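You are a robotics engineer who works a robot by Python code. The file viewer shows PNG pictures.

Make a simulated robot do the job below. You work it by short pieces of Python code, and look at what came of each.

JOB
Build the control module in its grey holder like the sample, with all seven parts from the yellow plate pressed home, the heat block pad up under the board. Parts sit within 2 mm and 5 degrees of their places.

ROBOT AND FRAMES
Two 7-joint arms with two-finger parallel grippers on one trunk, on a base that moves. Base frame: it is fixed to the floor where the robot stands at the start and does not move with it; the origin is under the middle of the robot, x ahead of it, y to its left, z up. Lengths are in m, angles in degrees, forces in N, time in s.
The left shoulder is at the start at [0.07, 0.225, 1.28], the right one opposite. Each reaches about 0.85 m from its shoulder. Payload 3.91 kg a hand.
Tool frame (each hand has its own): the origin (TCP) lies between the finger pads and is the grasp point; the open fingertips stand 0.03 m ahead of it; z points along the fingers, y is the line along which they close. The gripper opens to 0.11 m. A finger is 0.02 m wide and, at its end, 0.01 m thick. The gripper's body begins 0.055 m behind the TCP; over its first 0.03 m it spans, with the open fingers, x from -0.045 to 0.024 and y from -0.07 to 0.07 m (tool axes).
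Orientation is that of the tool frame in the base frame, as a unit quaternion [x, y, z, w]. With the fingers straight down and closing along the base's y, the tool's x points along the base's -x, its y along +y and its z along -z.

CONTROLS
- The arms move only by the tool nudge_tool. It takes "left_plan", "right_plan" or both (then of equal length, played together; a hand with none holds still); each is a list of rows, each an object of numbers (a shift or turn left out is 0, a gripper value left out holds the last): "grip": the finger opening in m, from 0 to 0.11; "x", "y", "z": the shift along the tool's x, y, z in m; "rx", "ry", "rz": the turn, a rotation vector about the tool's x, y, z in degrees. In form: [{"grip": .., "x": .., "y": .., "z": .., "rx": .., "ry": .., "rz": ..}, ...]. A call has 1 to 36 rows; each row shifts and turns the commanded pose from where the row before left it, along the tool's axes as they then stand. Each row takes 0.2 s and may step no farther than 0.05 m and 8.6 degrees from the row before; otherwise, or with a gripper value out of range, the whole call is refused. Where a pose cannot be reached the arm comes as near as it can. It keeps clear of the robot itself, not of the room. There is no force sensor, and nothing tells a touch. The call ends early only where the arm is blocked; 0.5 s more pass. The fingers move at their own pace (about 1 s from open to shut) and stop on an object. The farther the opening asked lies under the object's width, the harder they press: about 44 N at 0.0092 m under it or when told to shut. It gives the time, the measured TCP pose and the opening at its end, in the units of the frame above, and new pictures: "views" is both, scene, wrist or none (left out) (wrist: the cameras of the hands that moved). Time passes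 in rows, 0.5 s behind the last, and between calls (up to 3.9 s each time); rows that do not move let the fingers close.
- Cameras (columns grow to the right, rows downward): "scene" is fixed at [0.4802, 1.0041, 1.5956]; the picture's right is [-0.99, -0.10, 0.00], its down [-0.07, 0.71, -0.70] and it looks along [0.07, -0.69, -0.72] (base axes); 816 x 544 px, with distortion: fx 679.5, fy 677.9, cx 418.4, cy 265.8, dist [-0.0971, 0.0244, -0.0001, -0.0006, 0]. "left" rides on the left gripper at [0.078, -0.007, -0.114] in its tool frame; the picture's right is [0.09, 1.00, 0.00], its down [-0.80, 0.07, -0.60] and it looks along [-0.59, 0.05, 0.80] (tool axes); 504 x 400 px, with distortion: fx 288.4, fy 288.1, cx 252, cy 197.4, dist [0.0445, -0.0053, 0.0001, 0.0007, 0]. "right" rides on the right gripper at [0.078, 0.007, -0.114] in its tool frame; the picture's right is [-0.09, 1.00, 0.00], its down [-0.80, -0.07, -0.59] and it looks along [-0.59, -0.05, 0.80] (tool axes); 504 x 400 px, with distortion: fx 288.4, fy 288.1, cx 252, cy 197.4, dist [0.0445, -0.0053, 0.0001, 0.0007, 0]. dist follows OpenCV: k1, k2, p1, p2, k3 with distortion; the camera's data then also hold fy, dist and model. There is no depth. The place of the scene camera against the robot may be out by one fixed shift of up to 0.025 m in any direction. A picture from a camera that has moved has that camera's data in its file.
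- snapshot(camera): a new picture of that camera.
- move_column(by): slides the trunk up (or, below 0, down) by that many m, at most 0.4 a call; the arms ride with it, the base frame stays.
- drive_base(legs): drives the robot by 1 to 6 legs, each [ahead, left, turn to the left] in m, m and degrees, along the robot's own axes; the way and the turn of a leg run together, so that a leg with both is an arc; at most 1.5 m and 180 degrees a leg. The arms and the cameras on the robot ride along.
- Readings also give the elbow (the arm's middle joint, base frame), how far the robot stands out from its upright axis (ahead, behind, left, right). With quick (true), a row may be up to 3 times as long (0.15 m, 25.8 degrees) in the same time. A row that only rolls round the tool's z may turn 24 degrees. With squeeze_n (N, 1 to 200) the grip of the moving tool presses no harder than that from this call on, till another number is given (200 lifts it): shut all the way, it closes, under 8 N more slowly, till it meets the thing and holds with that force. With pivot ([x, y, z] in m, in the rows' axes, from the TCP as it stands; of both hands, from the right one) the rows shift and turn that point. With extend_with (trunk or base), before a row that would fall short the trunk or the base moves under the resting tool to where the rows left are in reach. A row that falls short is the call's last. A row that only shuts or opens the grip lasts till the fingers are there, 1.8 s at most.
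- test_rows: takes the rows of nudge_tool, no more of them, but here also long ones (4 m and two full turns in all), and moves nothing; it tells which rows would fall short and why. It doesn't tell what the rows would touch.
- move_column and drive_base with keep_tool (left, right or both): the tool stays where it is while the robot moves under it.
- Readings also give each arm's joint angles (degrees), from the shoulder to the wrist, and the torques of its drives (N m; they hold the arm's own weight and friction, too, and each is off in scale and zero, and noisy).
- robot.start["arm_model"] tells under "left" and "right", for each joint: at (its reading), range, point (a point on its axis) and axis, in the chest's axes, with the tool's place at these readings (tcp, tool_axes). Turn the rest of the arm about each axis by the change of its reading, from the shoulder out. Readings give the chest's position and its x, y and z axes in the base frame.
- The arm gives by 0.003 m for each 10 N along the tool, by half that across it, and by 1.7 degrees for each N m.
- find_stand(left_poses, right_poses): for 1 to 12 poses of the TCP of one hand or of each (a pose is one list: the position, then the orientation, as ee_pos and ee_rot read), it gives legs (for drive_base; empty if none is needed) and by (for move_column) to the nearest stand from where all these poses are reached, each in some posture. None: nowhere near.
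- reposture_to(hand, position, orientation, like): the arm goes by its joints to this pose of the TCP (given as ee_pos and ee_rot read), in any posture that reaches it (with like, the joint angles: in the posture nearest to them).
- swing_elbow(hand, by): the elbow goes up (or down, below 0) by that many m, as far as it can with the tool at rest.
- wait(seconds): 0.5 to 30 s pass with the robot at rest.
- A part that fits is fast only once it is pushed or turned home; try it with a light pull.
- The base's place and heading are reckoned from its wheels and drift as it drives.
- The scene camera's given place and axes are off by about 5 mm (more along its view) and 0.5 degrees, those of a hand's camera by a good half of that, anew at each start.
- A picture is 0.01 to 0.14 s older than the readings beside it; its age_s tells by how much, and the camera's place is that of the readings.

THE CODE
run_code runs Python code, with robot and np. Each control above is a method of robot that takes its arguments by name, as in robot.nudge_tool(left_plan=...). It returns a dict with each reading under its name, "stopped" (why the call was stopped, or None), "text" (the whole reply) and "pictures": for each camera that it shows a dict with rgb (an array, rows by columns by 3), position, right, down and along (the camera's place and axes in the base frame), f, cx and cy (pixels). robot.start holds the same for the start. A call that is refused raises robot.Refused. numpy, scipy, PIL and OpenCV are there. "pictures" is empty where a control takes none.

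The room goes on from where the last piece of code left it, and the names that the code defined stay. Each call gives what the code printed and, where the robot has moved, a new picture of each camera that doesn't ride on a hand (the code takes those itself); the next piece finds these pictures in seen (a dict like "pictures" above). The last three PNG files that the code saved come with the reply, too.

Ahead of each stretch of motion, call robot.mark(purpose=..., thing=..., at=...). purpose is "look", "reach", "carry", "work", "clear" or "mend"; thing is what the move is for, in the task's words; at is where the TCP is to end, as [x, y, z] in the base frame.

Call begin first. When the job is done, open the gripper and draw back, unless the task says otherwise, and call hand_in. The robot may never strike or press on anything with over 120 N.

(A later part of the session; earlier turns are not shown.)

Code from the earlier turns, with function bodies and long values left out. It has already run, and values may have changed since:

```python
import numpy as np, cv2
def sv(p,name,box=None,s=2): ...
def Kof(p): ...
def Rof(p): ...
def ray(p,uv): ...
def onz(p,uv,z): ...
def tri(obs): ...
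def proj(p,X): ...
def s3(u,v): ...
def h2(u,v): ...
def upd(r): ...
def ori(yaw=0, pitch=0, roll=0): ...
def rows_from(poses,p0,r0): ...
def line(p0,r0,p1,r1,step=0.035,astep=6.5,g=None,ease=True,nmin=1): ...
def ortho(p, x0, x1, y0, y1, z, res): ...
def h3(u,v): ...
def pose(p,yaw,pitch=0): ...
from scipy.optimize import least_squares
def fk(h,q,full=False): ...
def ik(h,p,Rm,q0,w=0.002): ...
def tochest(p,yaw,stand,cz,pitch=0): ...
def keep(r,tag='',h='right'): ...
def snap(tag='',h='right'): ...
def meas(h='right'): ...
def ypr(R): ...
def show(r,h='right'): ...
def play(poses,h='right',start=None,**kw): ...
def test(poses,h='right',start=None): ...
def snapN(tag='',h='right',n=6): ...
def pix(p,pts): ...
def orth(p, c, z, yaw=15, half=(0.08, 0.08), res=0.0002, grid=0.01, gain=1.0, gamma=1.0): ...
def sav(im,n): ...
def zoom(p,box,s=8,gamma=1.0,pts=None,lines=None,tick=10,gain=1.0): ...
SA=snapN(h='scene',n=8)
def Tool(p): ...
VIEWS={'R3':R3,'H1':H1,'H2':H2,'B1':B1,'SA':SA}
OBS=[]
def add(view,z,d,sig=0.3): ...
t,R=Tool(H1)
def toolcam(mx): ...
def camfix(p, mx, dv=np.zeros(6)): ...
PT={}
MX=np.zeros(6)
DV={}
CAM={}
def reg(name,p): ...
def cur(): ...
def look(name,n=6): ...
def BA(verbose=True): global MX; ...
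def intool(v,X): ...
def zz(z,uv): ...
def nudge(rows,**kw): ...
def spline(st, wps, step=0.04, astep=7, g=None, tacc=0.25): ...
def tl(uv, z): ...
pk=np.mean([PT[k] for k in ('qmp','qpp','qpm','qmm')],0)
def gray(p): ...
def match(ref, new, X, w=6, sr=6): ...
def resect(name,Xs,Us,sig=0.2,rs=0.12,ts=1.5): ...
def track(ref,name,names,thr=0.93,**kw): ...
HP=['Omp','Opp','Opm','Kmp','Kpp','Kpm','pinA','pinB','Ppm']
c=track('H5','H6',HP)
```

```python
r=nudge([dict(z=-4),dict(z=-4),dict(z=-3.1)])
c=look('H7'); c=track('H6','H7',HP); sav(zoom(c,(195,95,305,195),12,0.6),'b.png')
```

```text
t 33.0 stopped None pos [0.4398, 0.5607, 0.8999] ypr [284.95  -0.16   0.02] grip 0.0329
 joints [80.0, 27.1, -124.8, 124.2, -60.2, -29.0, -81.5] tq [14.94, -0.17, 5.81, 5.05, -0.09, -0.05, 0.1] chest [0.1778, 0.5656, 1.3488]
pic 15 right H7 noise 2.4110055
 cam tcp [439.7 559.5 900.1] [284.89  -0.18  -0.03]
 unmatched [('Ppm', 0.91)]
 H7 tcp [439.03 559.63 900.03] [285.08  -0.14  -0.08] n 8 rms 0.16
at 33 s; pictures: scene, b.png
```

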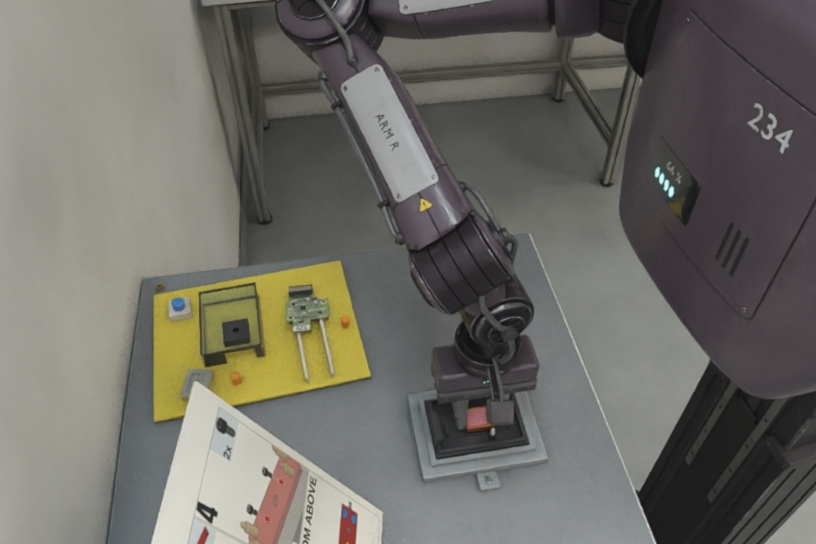

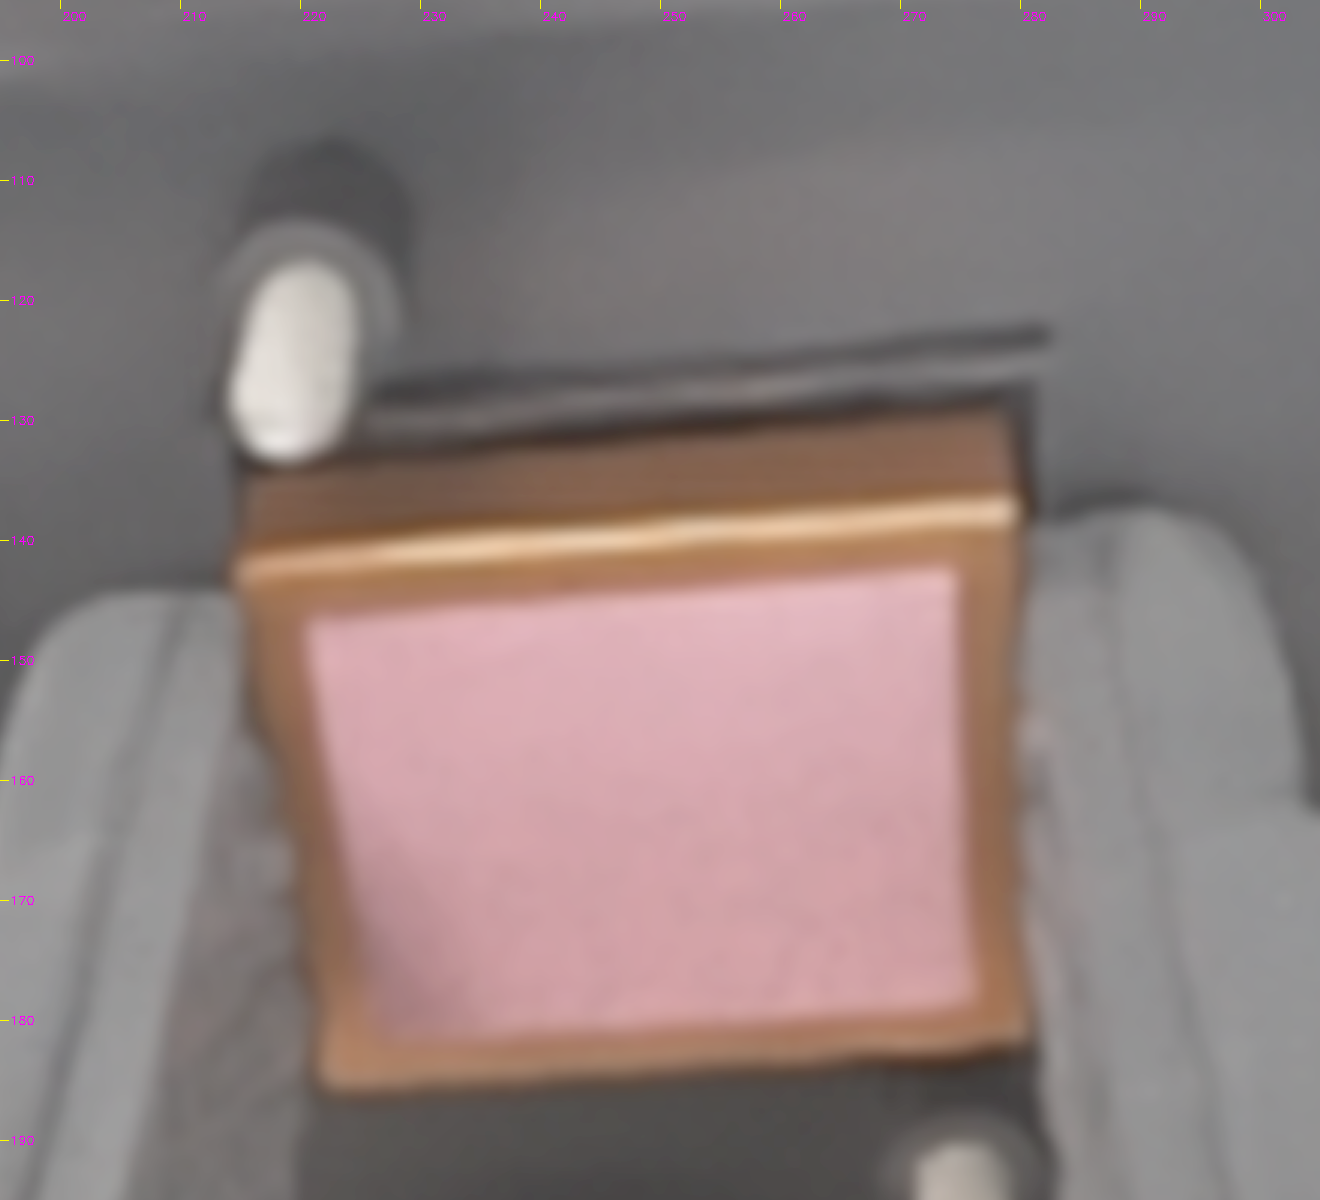

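```python
Zb=(195,95,12)
def prof(c,A,B,n=60,wd=np.zeros(3),m=15):
    # brightness along the line A->B, averaged over +-wd
    t=np.linspace(0,1,n);out=[]
    G=c['rgb'].astype('f4')
    for k in np.linspace(-1,1,m):
        X=np.array(A)+np.outer(t,np.array(B)-np.array(A))+k*np.array(wd);u,v=pix(c,X)
        out.append(cv2.remap(G,u[None].astype('f4'),v[None].astype('f4'),cv2.INTER_CUBIC)[0])
    return t,np.mean(out,0)
HY=15.1;EU=np.array([np.cos(np.radians(HY)),np.sin(np.radians(HY)),0]);EV=np.array([-EU[1],EU[0],0]);EZ=np.array([0,0,1.])
HC=(PT['baseA']+PT['baseB'])/2*[1,1,0]
def W(u,v,z): return HC+EU*u*1e-3+EV*v*1e-3+EZ*z*1e-3
def UV(X): d=np.array(X)-HC; return np.array([d@EU,d@EV,d[2]])*1e3
import matplotlib; matplotlib.use('Agg'); import matplotlib.pyplot as plt
fig,ax=plt.subplots(3,1,figsize=(14,12))
for v in ['H1','H2','H3','H4','H5','H6','H7']:
    t,y=prof(CAM[v],W(5,24,865),W(5,-24,865),240,EU*0.009);ax[0].plot(24-48*t,y.mean(1),label=v)
    ax[1].plot(24-48*t,y.mean(1),label=v)
t,y=prof(SA if 0 else CAM['SA'],W(2,24,865),W(2,-24,865),240,EU*0.006);ax[0].plot(24-48*t,y.mean(1),'k',label='SA')
for v in ['H1','H2']:
    t,y=prof(CAM[v],W(-26,0,865),W(26,0,865),240,EV*0.009);ax[2].plot(-26+52*t,y.mean(1),label=v)
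t,y=prof(CAM['SA'],W(-26,0,865),W(26,0,865),240,EV*0.006);ax[2].plot(-26+52*t,y.mean(1),'k')
ax[1].set_xlim(8,22);ax[0].set_ylim(20,110);ax[1].set_ylim(20,110)
for a in ax: a.grid();a.legend()
plt.savefig('a.png');plt.close()
c=CAM['H4']
print('standoff top near edge',UV(onz(c,zz(Zb,(316,200)),0.8744)))
for z in (860,861,862,863,864,865): print(z,UV(onz(c,zz(Zb,(330,120)),z*1e-3)))
print({k:np.round(UV(PT[k]),1) for k in ['qmp','qpp','qpm','qmm','baseA','baseB','pinA','pinB','Omp','Opp','Opm','Omm','Kmp','Kpp','Kpm']})
```

```text
Traceback (most recent call last):
  File "code32", line 15, in <module>
    import matplotlib; matplotlib.use('Agg'); import matplotlib.pyplot as plt
    ^^^^^^^^^^^^^^^^^
ModuleNotFoundError: No module named 'matplotlib'
at 33 s; pictures: none, as the robot has not moved
```

```python
def plot(curves,xl,yl,size=(1400,380),xt=1):
    im=np.full((size[1],size[0],3),255,'u1');cols=[(255,0,0),(0,160,0),(0,0,255),(200,0,200),(0,170,170),(230,140,0),(120,120,120),(0,0,0)]
    fx=lambda x:(x-xl[0])/(xl[1]-xl[0])*size[0];fy=lambda y:size[1]-(y-yl[0])/(yl[1]-yl[0])*size[1]
    for x in np.arange(np.ceil(min(xl)/xt)*xt,max(xl),xt):
        cv2.line(im,(int(fx(x)),0),(int(fx(x)),size[1]),(225,225,225));cv2.putText(im,'%g'%x,(int(fx(x))+1,size[1]-4),0,0.4,(0,0,0))
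    for i,(n,x,y) in enumerate(curves):
        cv2.polylines(im,[(np.c_[fx(x),fy(y)]*16).astype(np.int32)],False,cols[i%8],1,cv2.LINE_AA,4);cv2.putText(im,n,(10+i*60,15),0,0.5,cols[i%8])
    return im
cv_=[];cu=[]
for v in ['H1','H2','H3','H4','H5','H6','H7','SA']:
    t,y=prof(CAM[v],W(5,24,865),W(5,-24,865),240,EU*0.007);cv_.append((v,24-48*t,y.mean(1)))
for v in ['H1','H2','SA']:
    t,y=prof(CAM[v],W(-26,0,865),W(26,0,865),240,EV*0.007);cu.append((v,-26+52*t,y.mean(1)))
sav(np.vstack([plot(cv_,(-24,24),(20,110),xt=2),plot(cv_,(8,22),(20,110)),plot(cu,(-26,26),(20,110),xt=2)]),'a.png')
c=CAM['H4']
print('standoff top near edge',UV(onz(c,zz(Zb,(316,200)),0.8744)))
for z in (860,861,862,863,864,865): print(z,UV(onz(c,zz(Zb,(330,120)),z*1e-3)))
print({k:np.round(UV(PT[k]),1) for k in ['qmp','qpp','qpm','qmm','baseA','baseB','pinA','pinB','Omp','Opp','Opm','Omm','Kmp','Kpp','Kpm']})
```

```text
standoff top near edge [-11.8617  27.3143 874.4   ]
860 [-12.8129  25.8095 860.    ]
861 [-12.6715  26.1391 861.    ]
862 [-12.5301  26.4686 862.    ]
863 [-12.3887  26.7982 863.    ]
864 [-12.2474  27.1278 864.    ]
865 [-12.106   27.4573 865.    ]
{'qmp': array([-18.1,  14.4, 865.3]), 'qpp': array([ 17.6,  13.9, 865.3]), 'qpm': array([ 17.5, -15.4, 865.3]), 'qmm': array([-18.1, -14.8, 865.3]), 'baseA': array([-12.6,  23.5, 874.4]), 'baseB': array([ 12.6, -23.5, 874.5]), 'pinA': array([-12.8,  22.9, 883.8]), 'pinB': array([ 12.6, -23.5, 883.9]), 'Omp': array([-55.6,  40.6, 865.2]), 'Opp': array([ 59. ,  40.9, 865.2]), 'Opm': array([ 59. , -41.9, 865.2]), 'Omm': array([-55.8, -41.5, 865.2]), 'Kmp': array([ 48.3,  27.2, 887.6]), 'Kpp': array([ 57.2,  27. , 887.7]), 'Kpm': array([ 57.5, -10. , 887.6])}
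at 33 s; pictures: a.png
```

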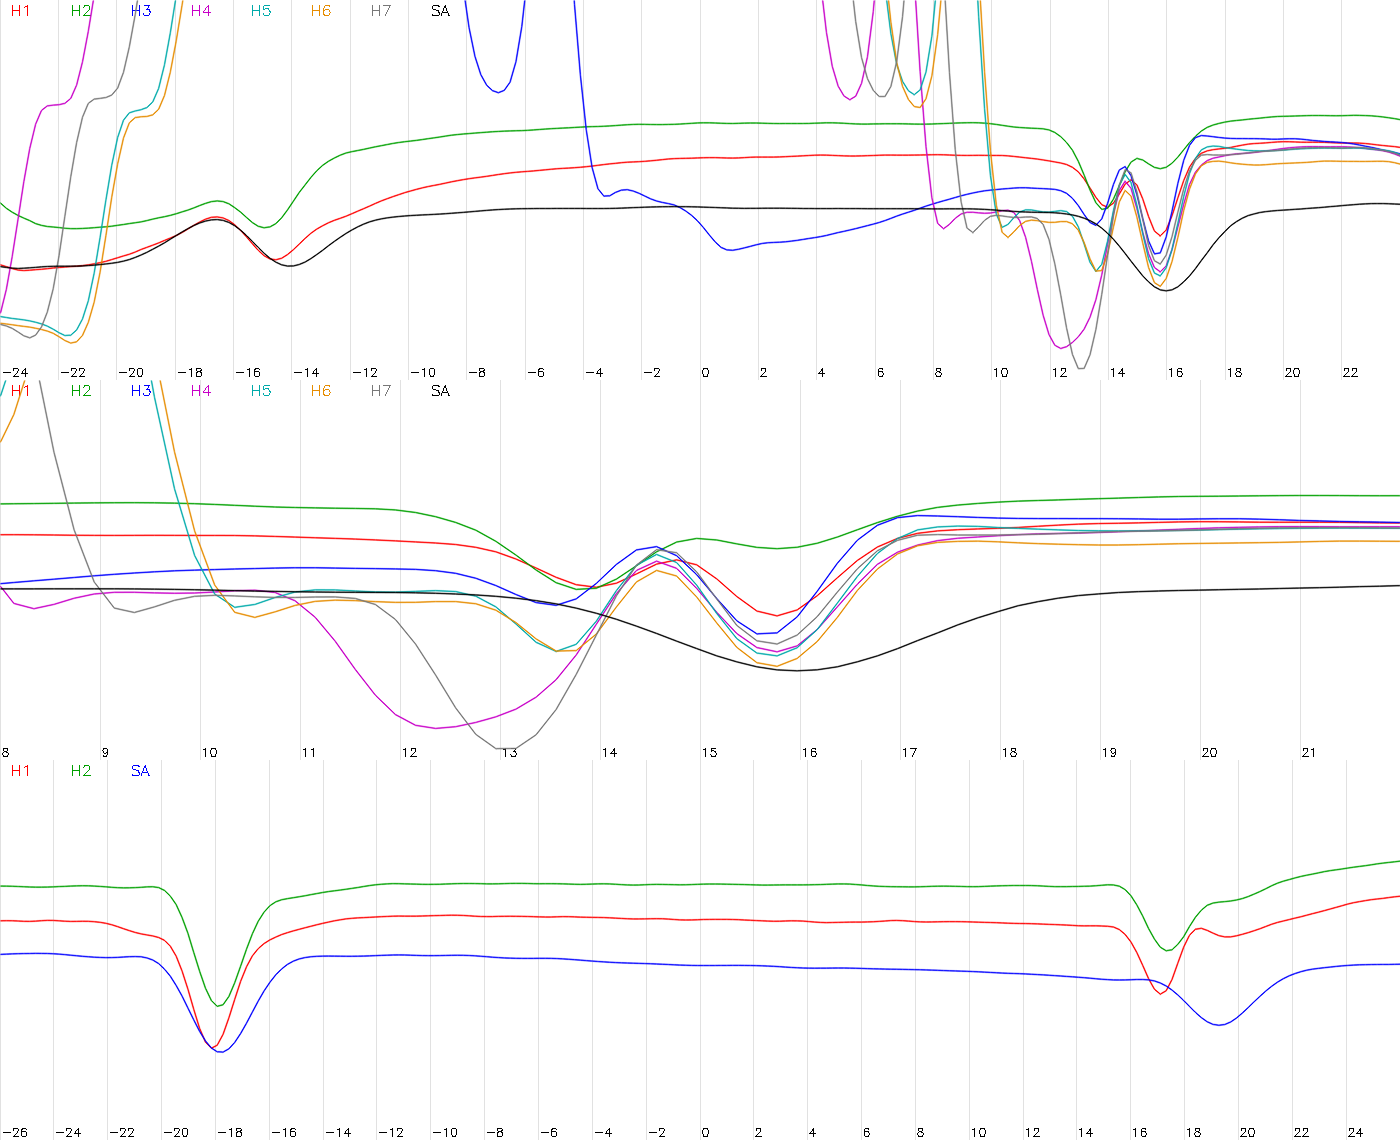

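```python
robot.mark(purpose='work',thing='the heat block',at=[0.4396,0.560,0.899])
r=nudge([dict(z=-4),dict(z=-3,y=0.3,x=0.1),dict(z=3),dict(z=4),dict(z=3),dict(z=4),dict(z=4),dict(z=3),{}])
c=look('H8'); c=track('H6','H8',HP); sav(zoom(c,(195,95,305,195),12,0.6),'a.png')
print(UV(c['ttcp']))
```

```text
t 34.9 stopped None pos [0.4402, 0.5603, 0.8998] ypr [285.11  -0.14   0.18] grip 0.0329
 joints [79.5, 26.8, -124.7, 123.3, -60.1, -28.8, -82.1] tq [8.7, 0.13, 1.04, -2.31, 1.36, -0.36, 0.03] chest [0.1734, 0.565, 1.3506]
pic 16 right H8 noise 2.2732582
 cam tcp [439.5 560.  896.9] [285.07  -0.16   0.03]
 H8 tcp [438.68 560.5  898.83] [285.14  -0.05   0.08] n 9 rms 0.07
[ -0.8813   0.187  898.8261]
at 35 s; pictures: scene, a.png
```

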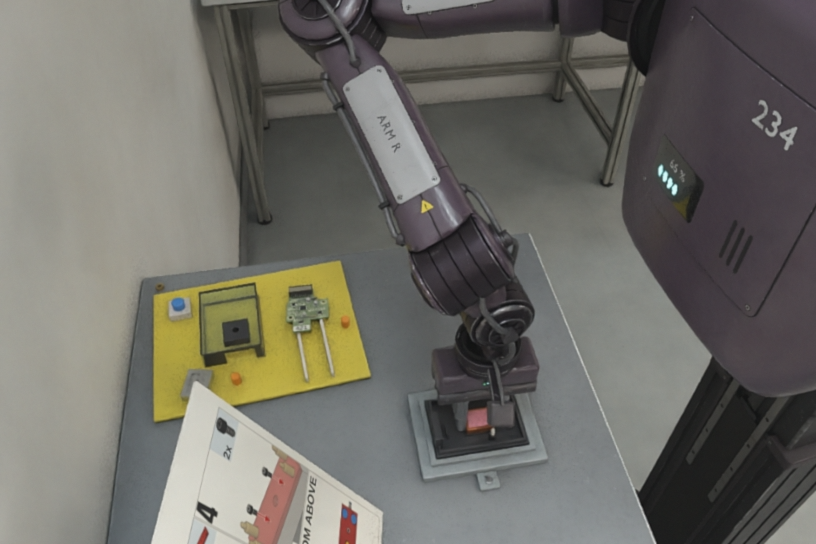

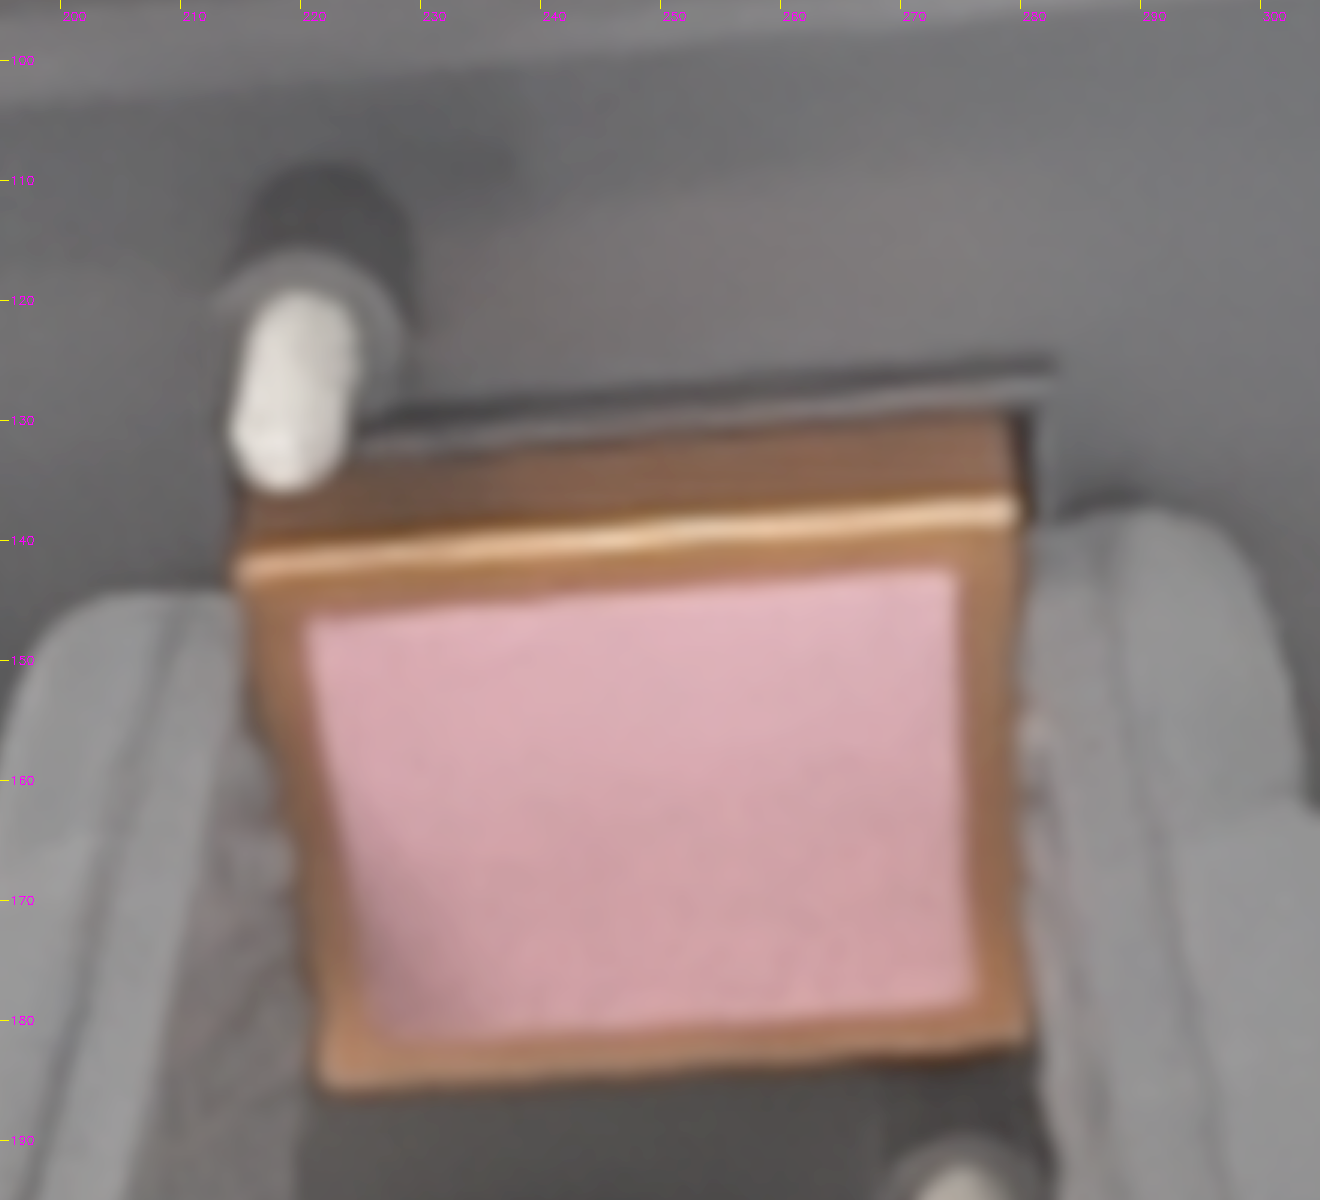

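```python
r=nudge([dict(z=-5),dict(z=-5),dict(z=-3),dict(z=-1.4)])
c=look('H9'); c=track('H8','H9',HP); sav(zoom(c,(195,95,305,195),12,0.6),'a.png')
print(UV(c['ttcp']))
```

```text
t 36.1 stopped None pos [0.4403, 0.5589, 0.9019] ypr [285.11  -0.16   0.02] grip 0.0329
 joints [79.9, 27.2, -124.5, 124.3, -60.5, -28.9, -81.5] tq [15.66, 0.23, 5.74, 5.27, -0.04, -0.14, 0.09] chest [0.1784, 0.5654, 1.3494]
pic 17 right H9 noise 1.6799593
 cam tcp [439.8 560.9 900.9] [285.03  -0.2   -0.05]
 unmatched [('Ppm', 0.91)]
 H9 tcp [438.52 559.42 901.1 ] [285.18  -0.08   0.13] n 8 rms 0.34
[ -1.3198  -0.817  901.1007]
at 36 s; pictures: scene, a.png
```

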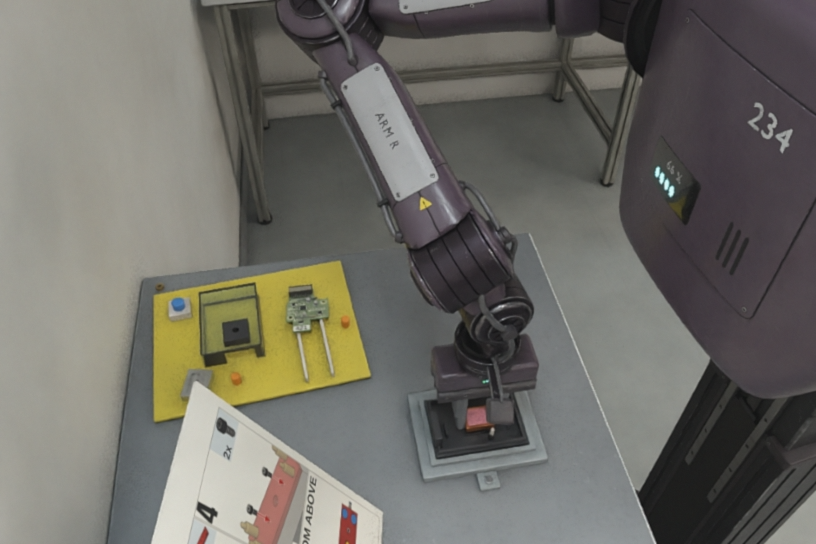

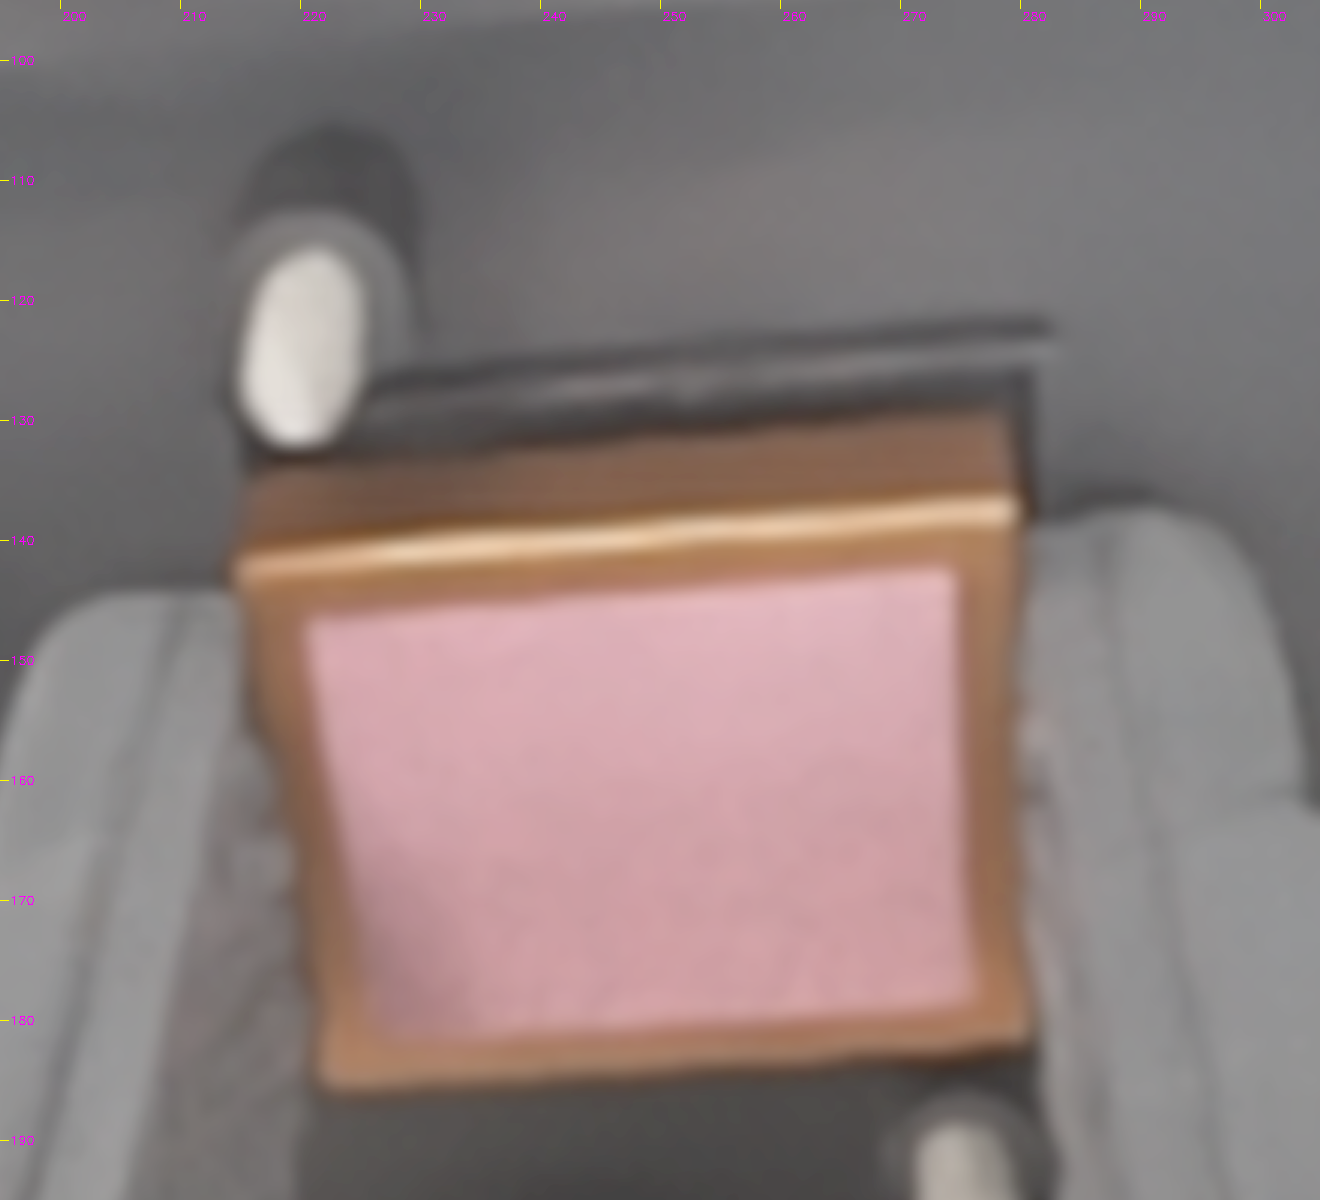

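```python
robot.mark(purpose='carry',thing='the heat block',at=[0.4396,0.560,0.899])
r=nudge([dict(z=1.5,y=0.4,x=0.2),dict(z=1.6)])
robot.mark(purpose='clear',thing='the heat block',at=[0.4396,0.560,0.93])
r=nudge([dict(grip=42),dict(z=-6),dict(z=-12),dict(z=-12)])
c=look('H10'); c=track('H3','H10',['Omp','Opp','Kmp','Kpp','Kpm','pinA','Opm']); sav(zoom(c,(120,40,380,245),5.5,0.7),'a.png')
st=(c['ttcp'],c['tR'])
tgt=np.array([0.686,0.398,0.935])
poses=spline(st,[(st[0]+[0.02,-0.01,0.05],ori(270),270),(tgt+[-0.02,0.01,0.04],ori(115),115),(tgt,ori(104.5),104.5)],g=0.075,astep=7.5)
print(len(poses)); ok=test(poses,start=st)
```

```text
t 36.8 stopped None pos [0.4413, 0.5599, 0.8997] ypr [284.95  -0.16   0.02] grip 0.0329
 joints [79.7, 27.1, -124.7, 123.8, -60.2, -29.0, -82.0] tq [15.11, -0.31, 5.57, 5.08, -0.15, -0.05, 0.08] chest [0.1785, 0.5653, 1.3495]
t 38.4 stopped None pos [0.4413, 0.5594, 0.9285] ypr [285.11  -0.07   0.09] grip 0.042
 joints [83.0, 28.0, -122.1, 128.1, -64.3, -26.3, -77.9] tq [14.71, -0.03, 5.76, 4.12, -0.06, -0.05, 0.06] chest [0.1784, 0.5653, 1.3495]
pic 18 right H10 noise 2.6348083
 cam tcp [440.5 559.7 928.1] [285.1  -0.1  -0.1]
 H10 tcp [439.53 559.93 927.31] [285.1    0.05   0.17] n 7 rms 0.36
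33
every row is in reach
at 38 s; pictures: scene, a.png
```

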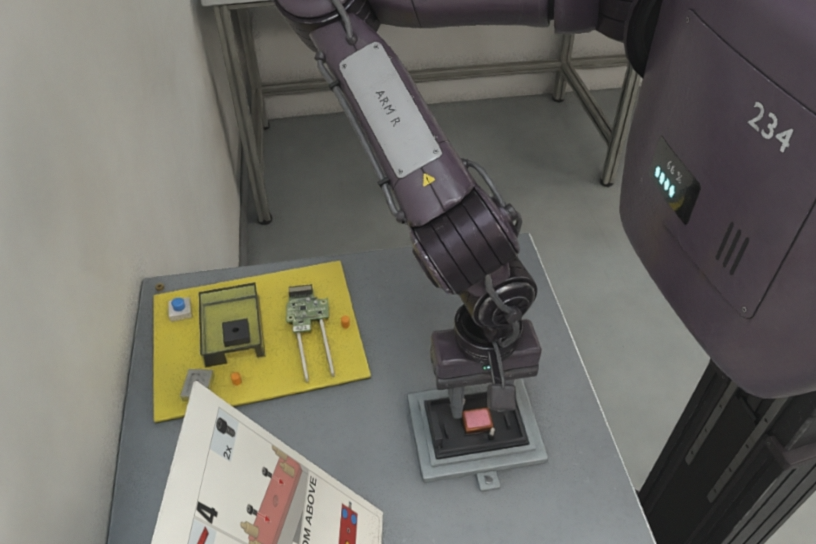

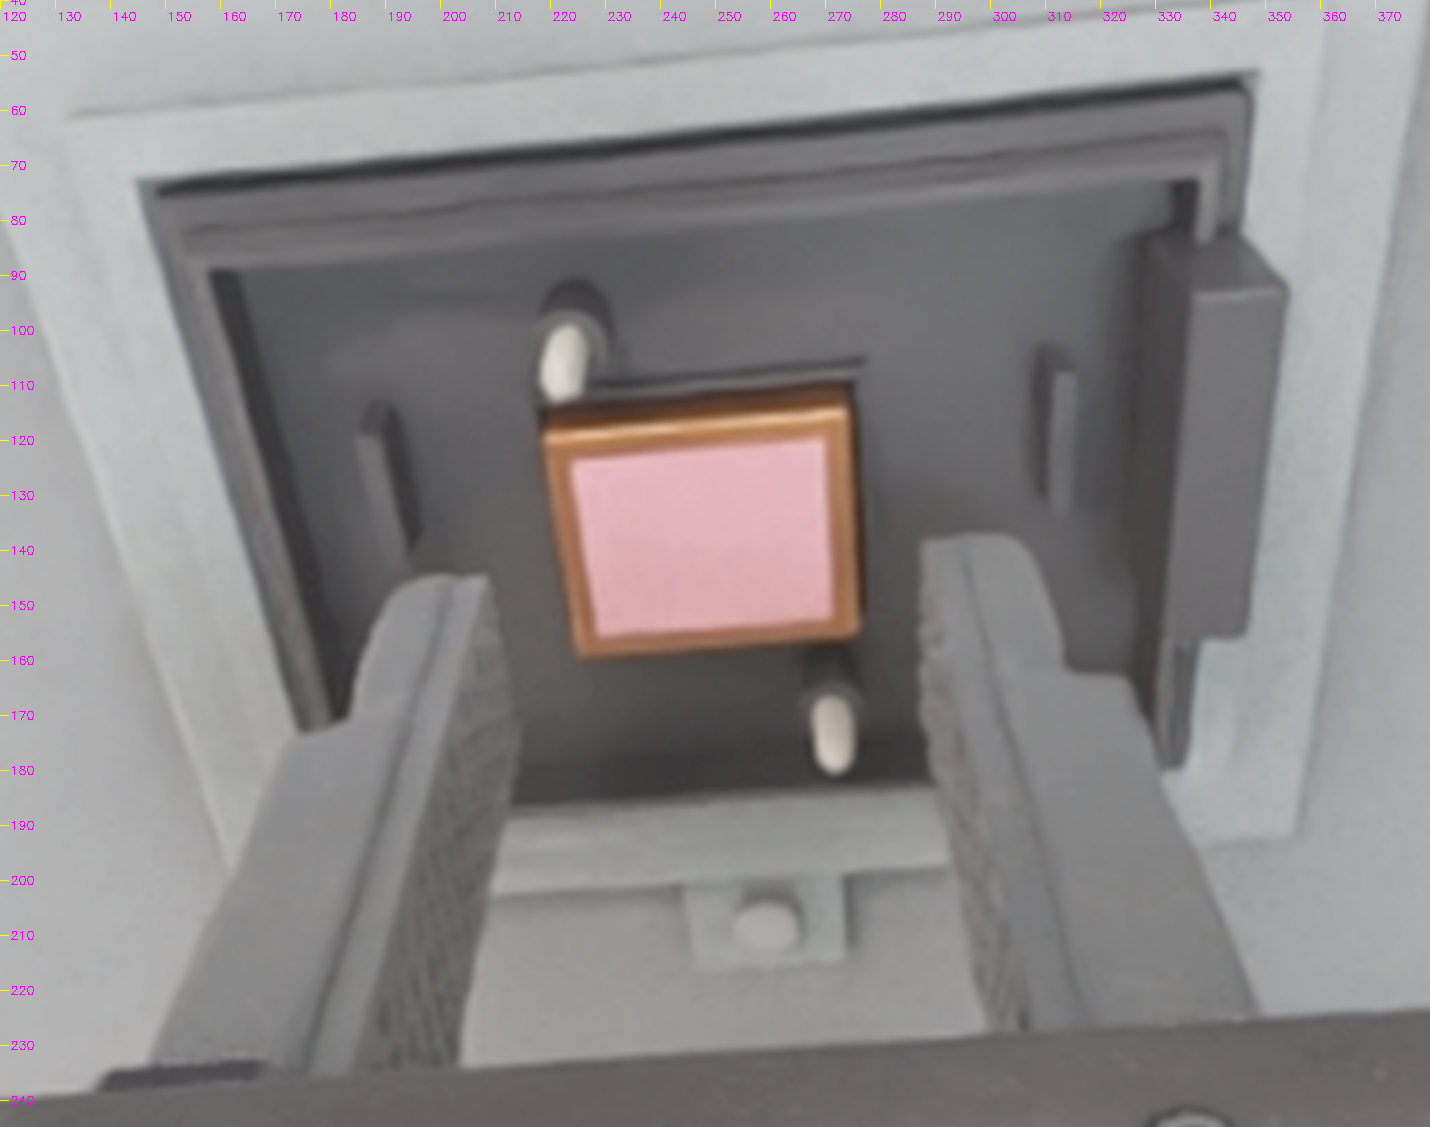

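```python
robot.mark(purpose='reach',thing='the board',at=[0.685,0.400,0.892])
r=play(poses,start=st); c=look('D1'); sv(c,'b.png',s=3); sav(zoom(c,(160,20,340,200),8,0.9),'a.png')
```

```text
t 45.5 stopped None pos [0.6864, 0.397, 0.9339] ypr [104.54   0.29   0.37] grip 0.075
 joints [83.8, 66.2, -111.2, 101.9, -64.0, -7.5, 41.1] tq [15.58, 0.47, 7.48, 0.81, 0.06, -0.17, 0.02] chest [0.1777, 0.5634, 1.3483]
pic 19 right D1 noise 2.7405882
 cam tcp [686.6 397.7 933.5] [104.65   0.26   0.32]
at 45 s; pictures: scene, b.png, a.png
```

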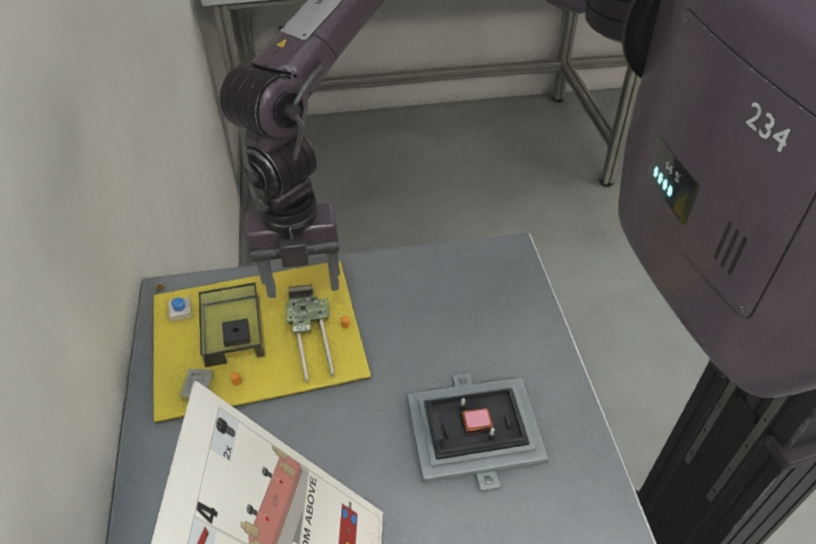

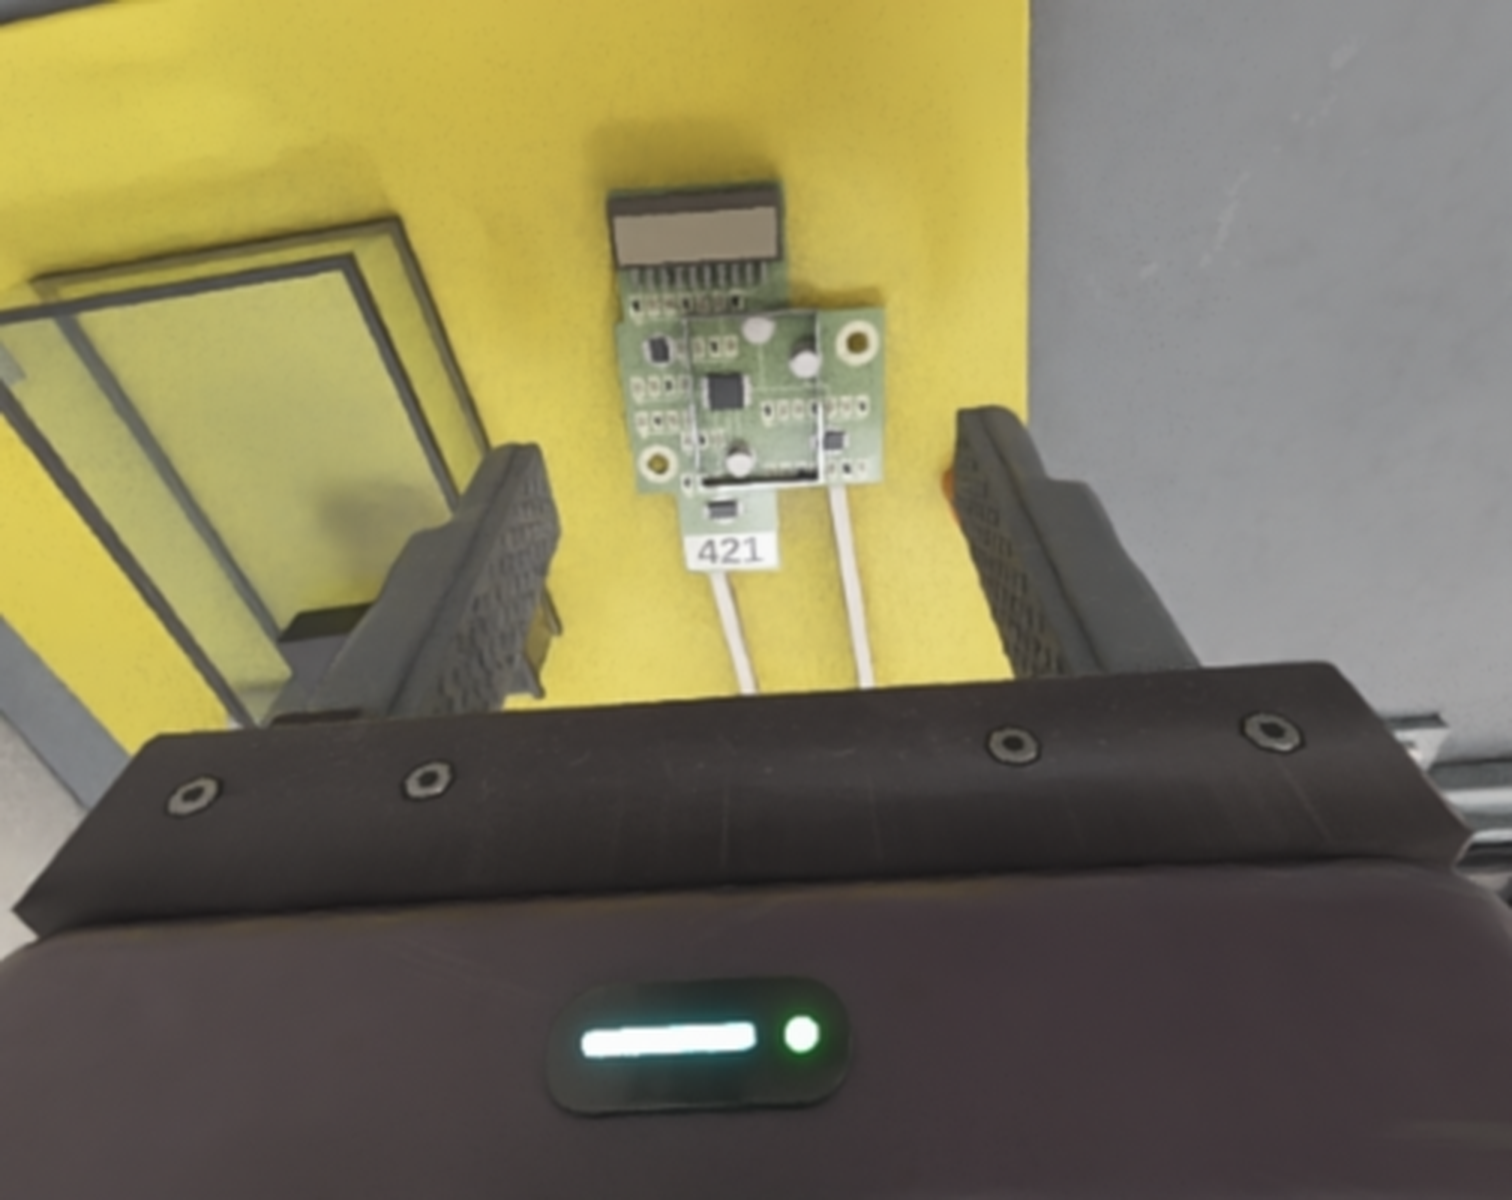

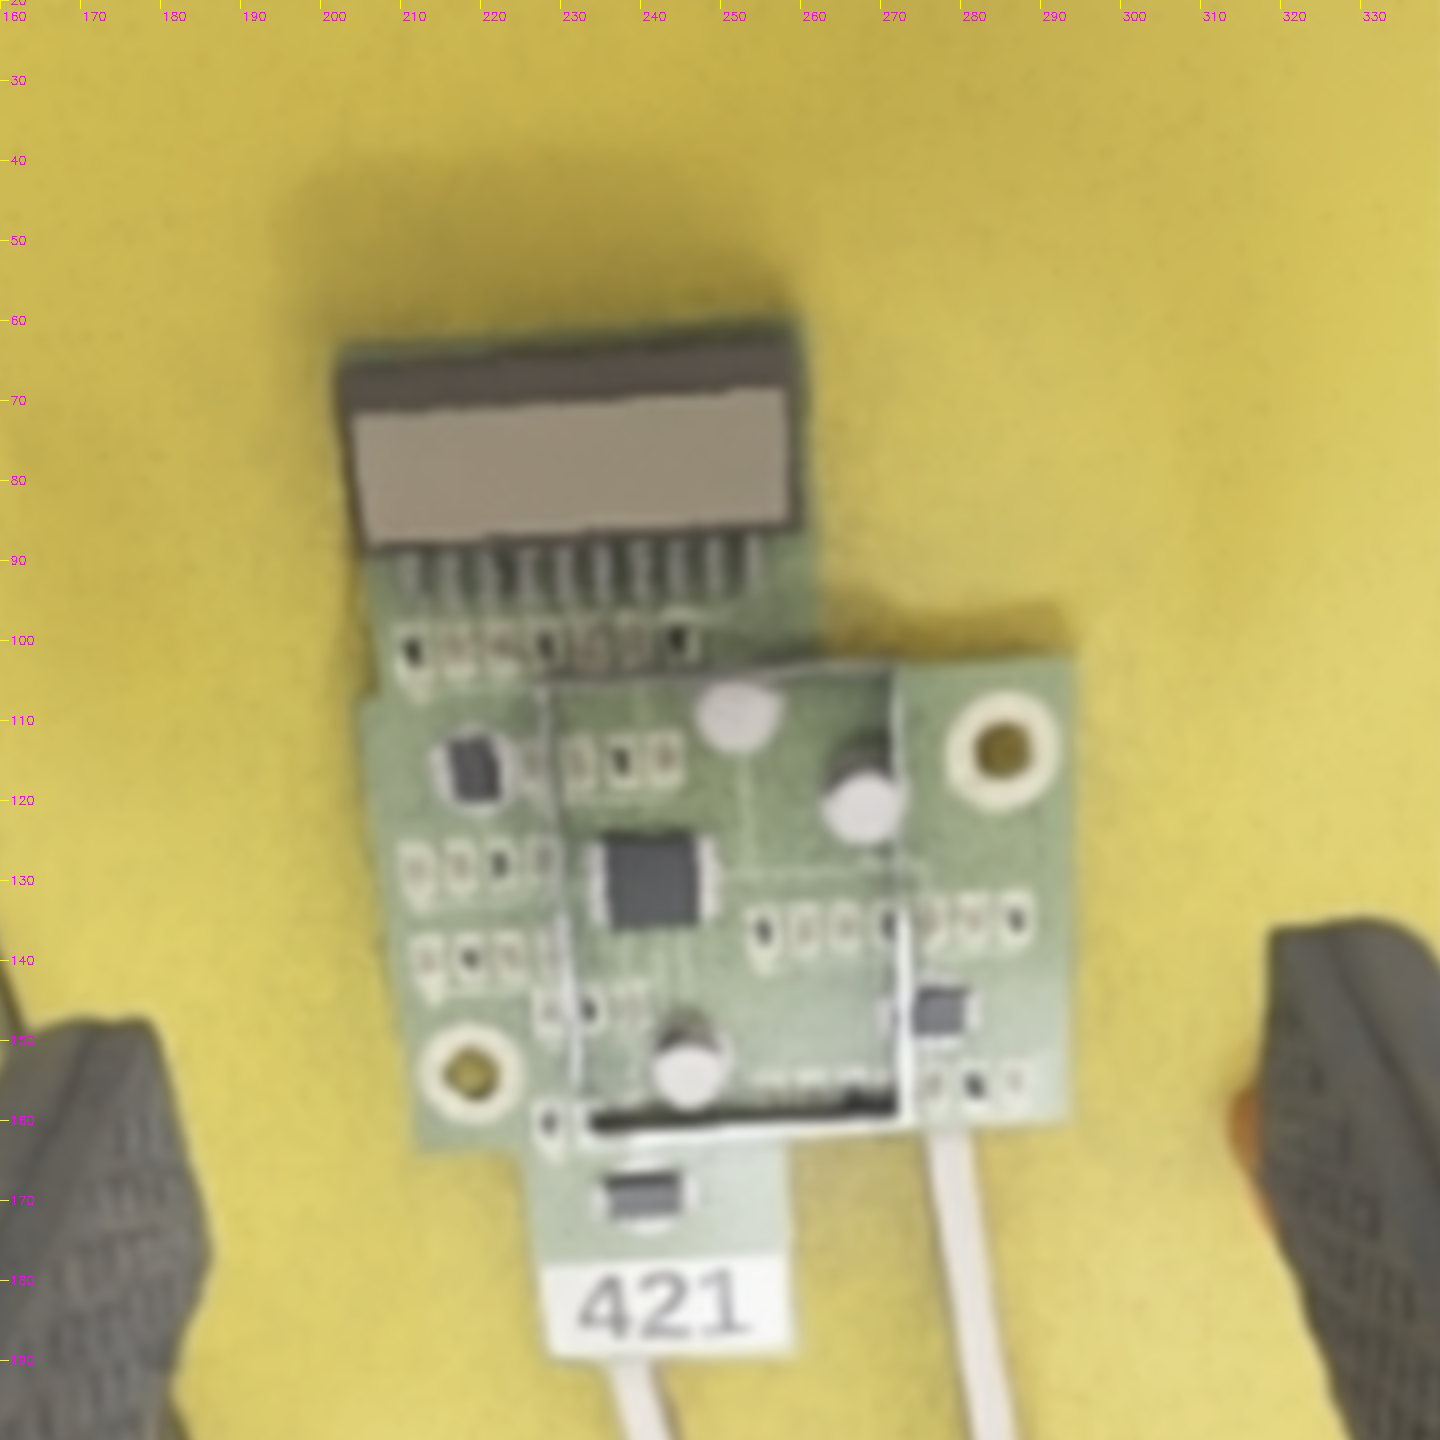

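```python
add('D1',(160,20,8),dict(bh2=(1002,750),bh1=(471,1074),chip=(652,881),lab1=(797,1352),lab2=(551,1358),bmm=(1073,657),bmp=(1069,1122),bpp=(418,1152),bpm=(360,703,.5),cpm=(353,414),cmm=(786,387),cmp=(787,520),cpp=(369,546),c1=(474,769),c2=(939,1010),c3=(643,1195)))
add('B1',(30,15,6),dict(c1=(992,1152),c3=(913,959),cmp=(824,1256,.5),cpp=(1028,1266,.5),cpm=(1022,1307,.5),cmm=(824,1295,.5),bpp=(1056,995,.5),bpm=(1053,1178,.6)))
add('SA',(145,255,6),dict(cpm=(863,192,.5),cmm=(997,182,.5),cmp=(998,208,.5),cpp=(863,220,.5),chip=(945,315),c1=(890,293),c2=(1047,342),c3=(932,398),bpp=(847,400,.6),bmp=(1103,373,.6),bmm=(1094,258,.6)))
add('R3',(0,0,5),dict(c2=(302,656),c3=(374,733),c1=(276,747,.5),bmm=(210,608,.6)))
OBS[:]=[o for o in OBS if not(o[0]=='R3' and o[1]=='qpm') and not(o[0] in('SA','H1') and o[1].startswith('base'))]
BN=['bh1','bh2','chip','lab1','lab2','bmm','bmp','bpp','bpm','cpm','cmm','cmp','cpp','c1','c2','c3']
BA(BN+['Y1','rail1','baseA','pinA','Omp','cap1'])
X=np.array([PT[k] for k in ['bh1','bh2','lab1','lab2','bmm','bmp','bpp','bpm']]);m=X.mean(0);n=np.linalg.svd(X-m)[2][2];n*=np.sign(n[2]);print('normal',n,np.degrees(np.arccos(n[2])),(X-m)@n*1e3)
print('holes',np.linalg.norm(PT['bh1']-PT['bh2']),'pins',np.linalg.norm(PT['baseA']-PT['baseB']),np.linalg.norm(PT['pinA']-PT['pinB']))
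for k in BN: print(k,np.round(intool('D1',PT[k])*1e3,1))
```

```text
mount [ 0.06  1.96  0.72 -0.07 -0.21 -0.14] sd [0.47 0.46 0.57 0.13 0.14 0.12] cost 71.7 468
B1 [ 0.33  0.76 -0.08 -0.02  0.01  0.01] rms 0.27 [('cpp', [-1.1, -0.1])]
B2 [ 0.67  0.45  0.75  0.05 -0.02 -0.08] rms 0.33 []
B3 [-0.09  0.15  1.22 -0.02  0.02  0.07] rms 0.26 []
D1 [ 0.   -0.79  0.1  -0.04  0.   -0.03] rms 0.10 []
H1 [-0.24  0.79 -0.1   0.1  -0.   -0.03] rms 0.25 []
H2 [ 0.01  0.51 -0.09  0.05  0.   -0.06] rms 0.19 []
H3 [ 0.52 -0.28 -0.51 -0.03  0.02  0.05] rms 0.21 []
H4 [ 1.16 -0.7   0.6  -0.07 -0.02  0.02] rms 0.26 []
R3 [ 0.37 -0.49  0.41 -0.03 -0.01  0.02] rms 0.35 [('Y1', [-1.1, -0.1]), ('shpp', [-0.9, 0.5])]
SA [-8.17 -3.88  0.79  0.39  0.27 -0.29] rms 0.26 []
   bh1 [704.7 419.  864.4] [0.5 0.6 0.9]
   bh2 [665.  383.4 862.1] [0.5 0.6 0.9]
  chip [691.6 398.9 863.1] [0.5 0.6 0.9]
  lab1 [671.7 440.6 868.9] [0.5 0.6 0.9]
  lab2 [694.5 446.  867.7] [0.5 0.6 0.9]
   bmm [660.8 375.8 860.1] [0.6 0.7 1.1]
   bmp [651.6 414.5 865.2] [0.6 0.7 1.2]
   bpp [708.8 427.4 864.8] [0.5 0.6 0.9]
   bpm [717.3 389.1 859.9] [0.6 0.7 1.1]
   cpm [718.6 365.5 866.4] [0.6 0.7 1. ]
   cmm [687.6 358.3 866.9] [0.6 0.7 1.1]
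   cmp [685.9 367.2 867.3] [0.6 0.7 1. ]
   cpp [716.8 374.6 866.4] [0.6 0.7 1. ]
    c1 [707.2 392.3 861.6] [0.6 0.6 0.9]
    c2 [665.6 405.7 865.2] [0.5 0.6 0.9]
    c3 [688.2 427.3 866.9] [0.5 0.6 0.9]
    Y1 [581.2 496.8 852.5] [0.5 0.6 1. ]
 rail1 [629.4 503.8 861.5] [0.5 0.6 1. ]
 baseA [421.5 581.1 877. ] [0.5 2.1 5.2]
  pinA [421.3 579.7 884.6] [0.4 0.6 1.3]
   Omp [375.6 585.6 866.1] [0.6 0.6 1.1]
  cap1 [627.6 416.4 867.4] [0.5 0.7 0.9]
normal [ 0.0406 -0.1239  0.9915] 7.490067263480713 [ 0.176   0.7235  0.6548 -0.3127 -0.4327 -0.5544 -0.2356 -0.0189]
holes 0.05333473958171058 pins 0.0527811143269203 0.05284953341564946
bh1 [-16.5 -23.5  69.2]
bh2 [ 7.8 23.9 71.6]
chip [-0.4 -5.7 70.5]
lab1 [-45.9   3.   64.9]
lab2 [-45.3 -20.4  66. ]
bmm [14.2 29.8 73.6]
bmp [-25.6  29.   68.7]
bpp [-23.6 -29.6  68.7]
bpm [ 15.6 -28.2  73.5]
cpm [ 38.7 -23.4  67. ]
cmm [37.9  8.4 66.6]
cmp [28.8  7.7 66.2]
cpp [ 29.4 -24.   67. ]
c1 [  9.9 -19.2  71.9]
c2 [-13.6  17.7  68.6]
c3 [-28.7  -9.6  66.8]
at 45 s; pictures: none, as the robot has not moved
```

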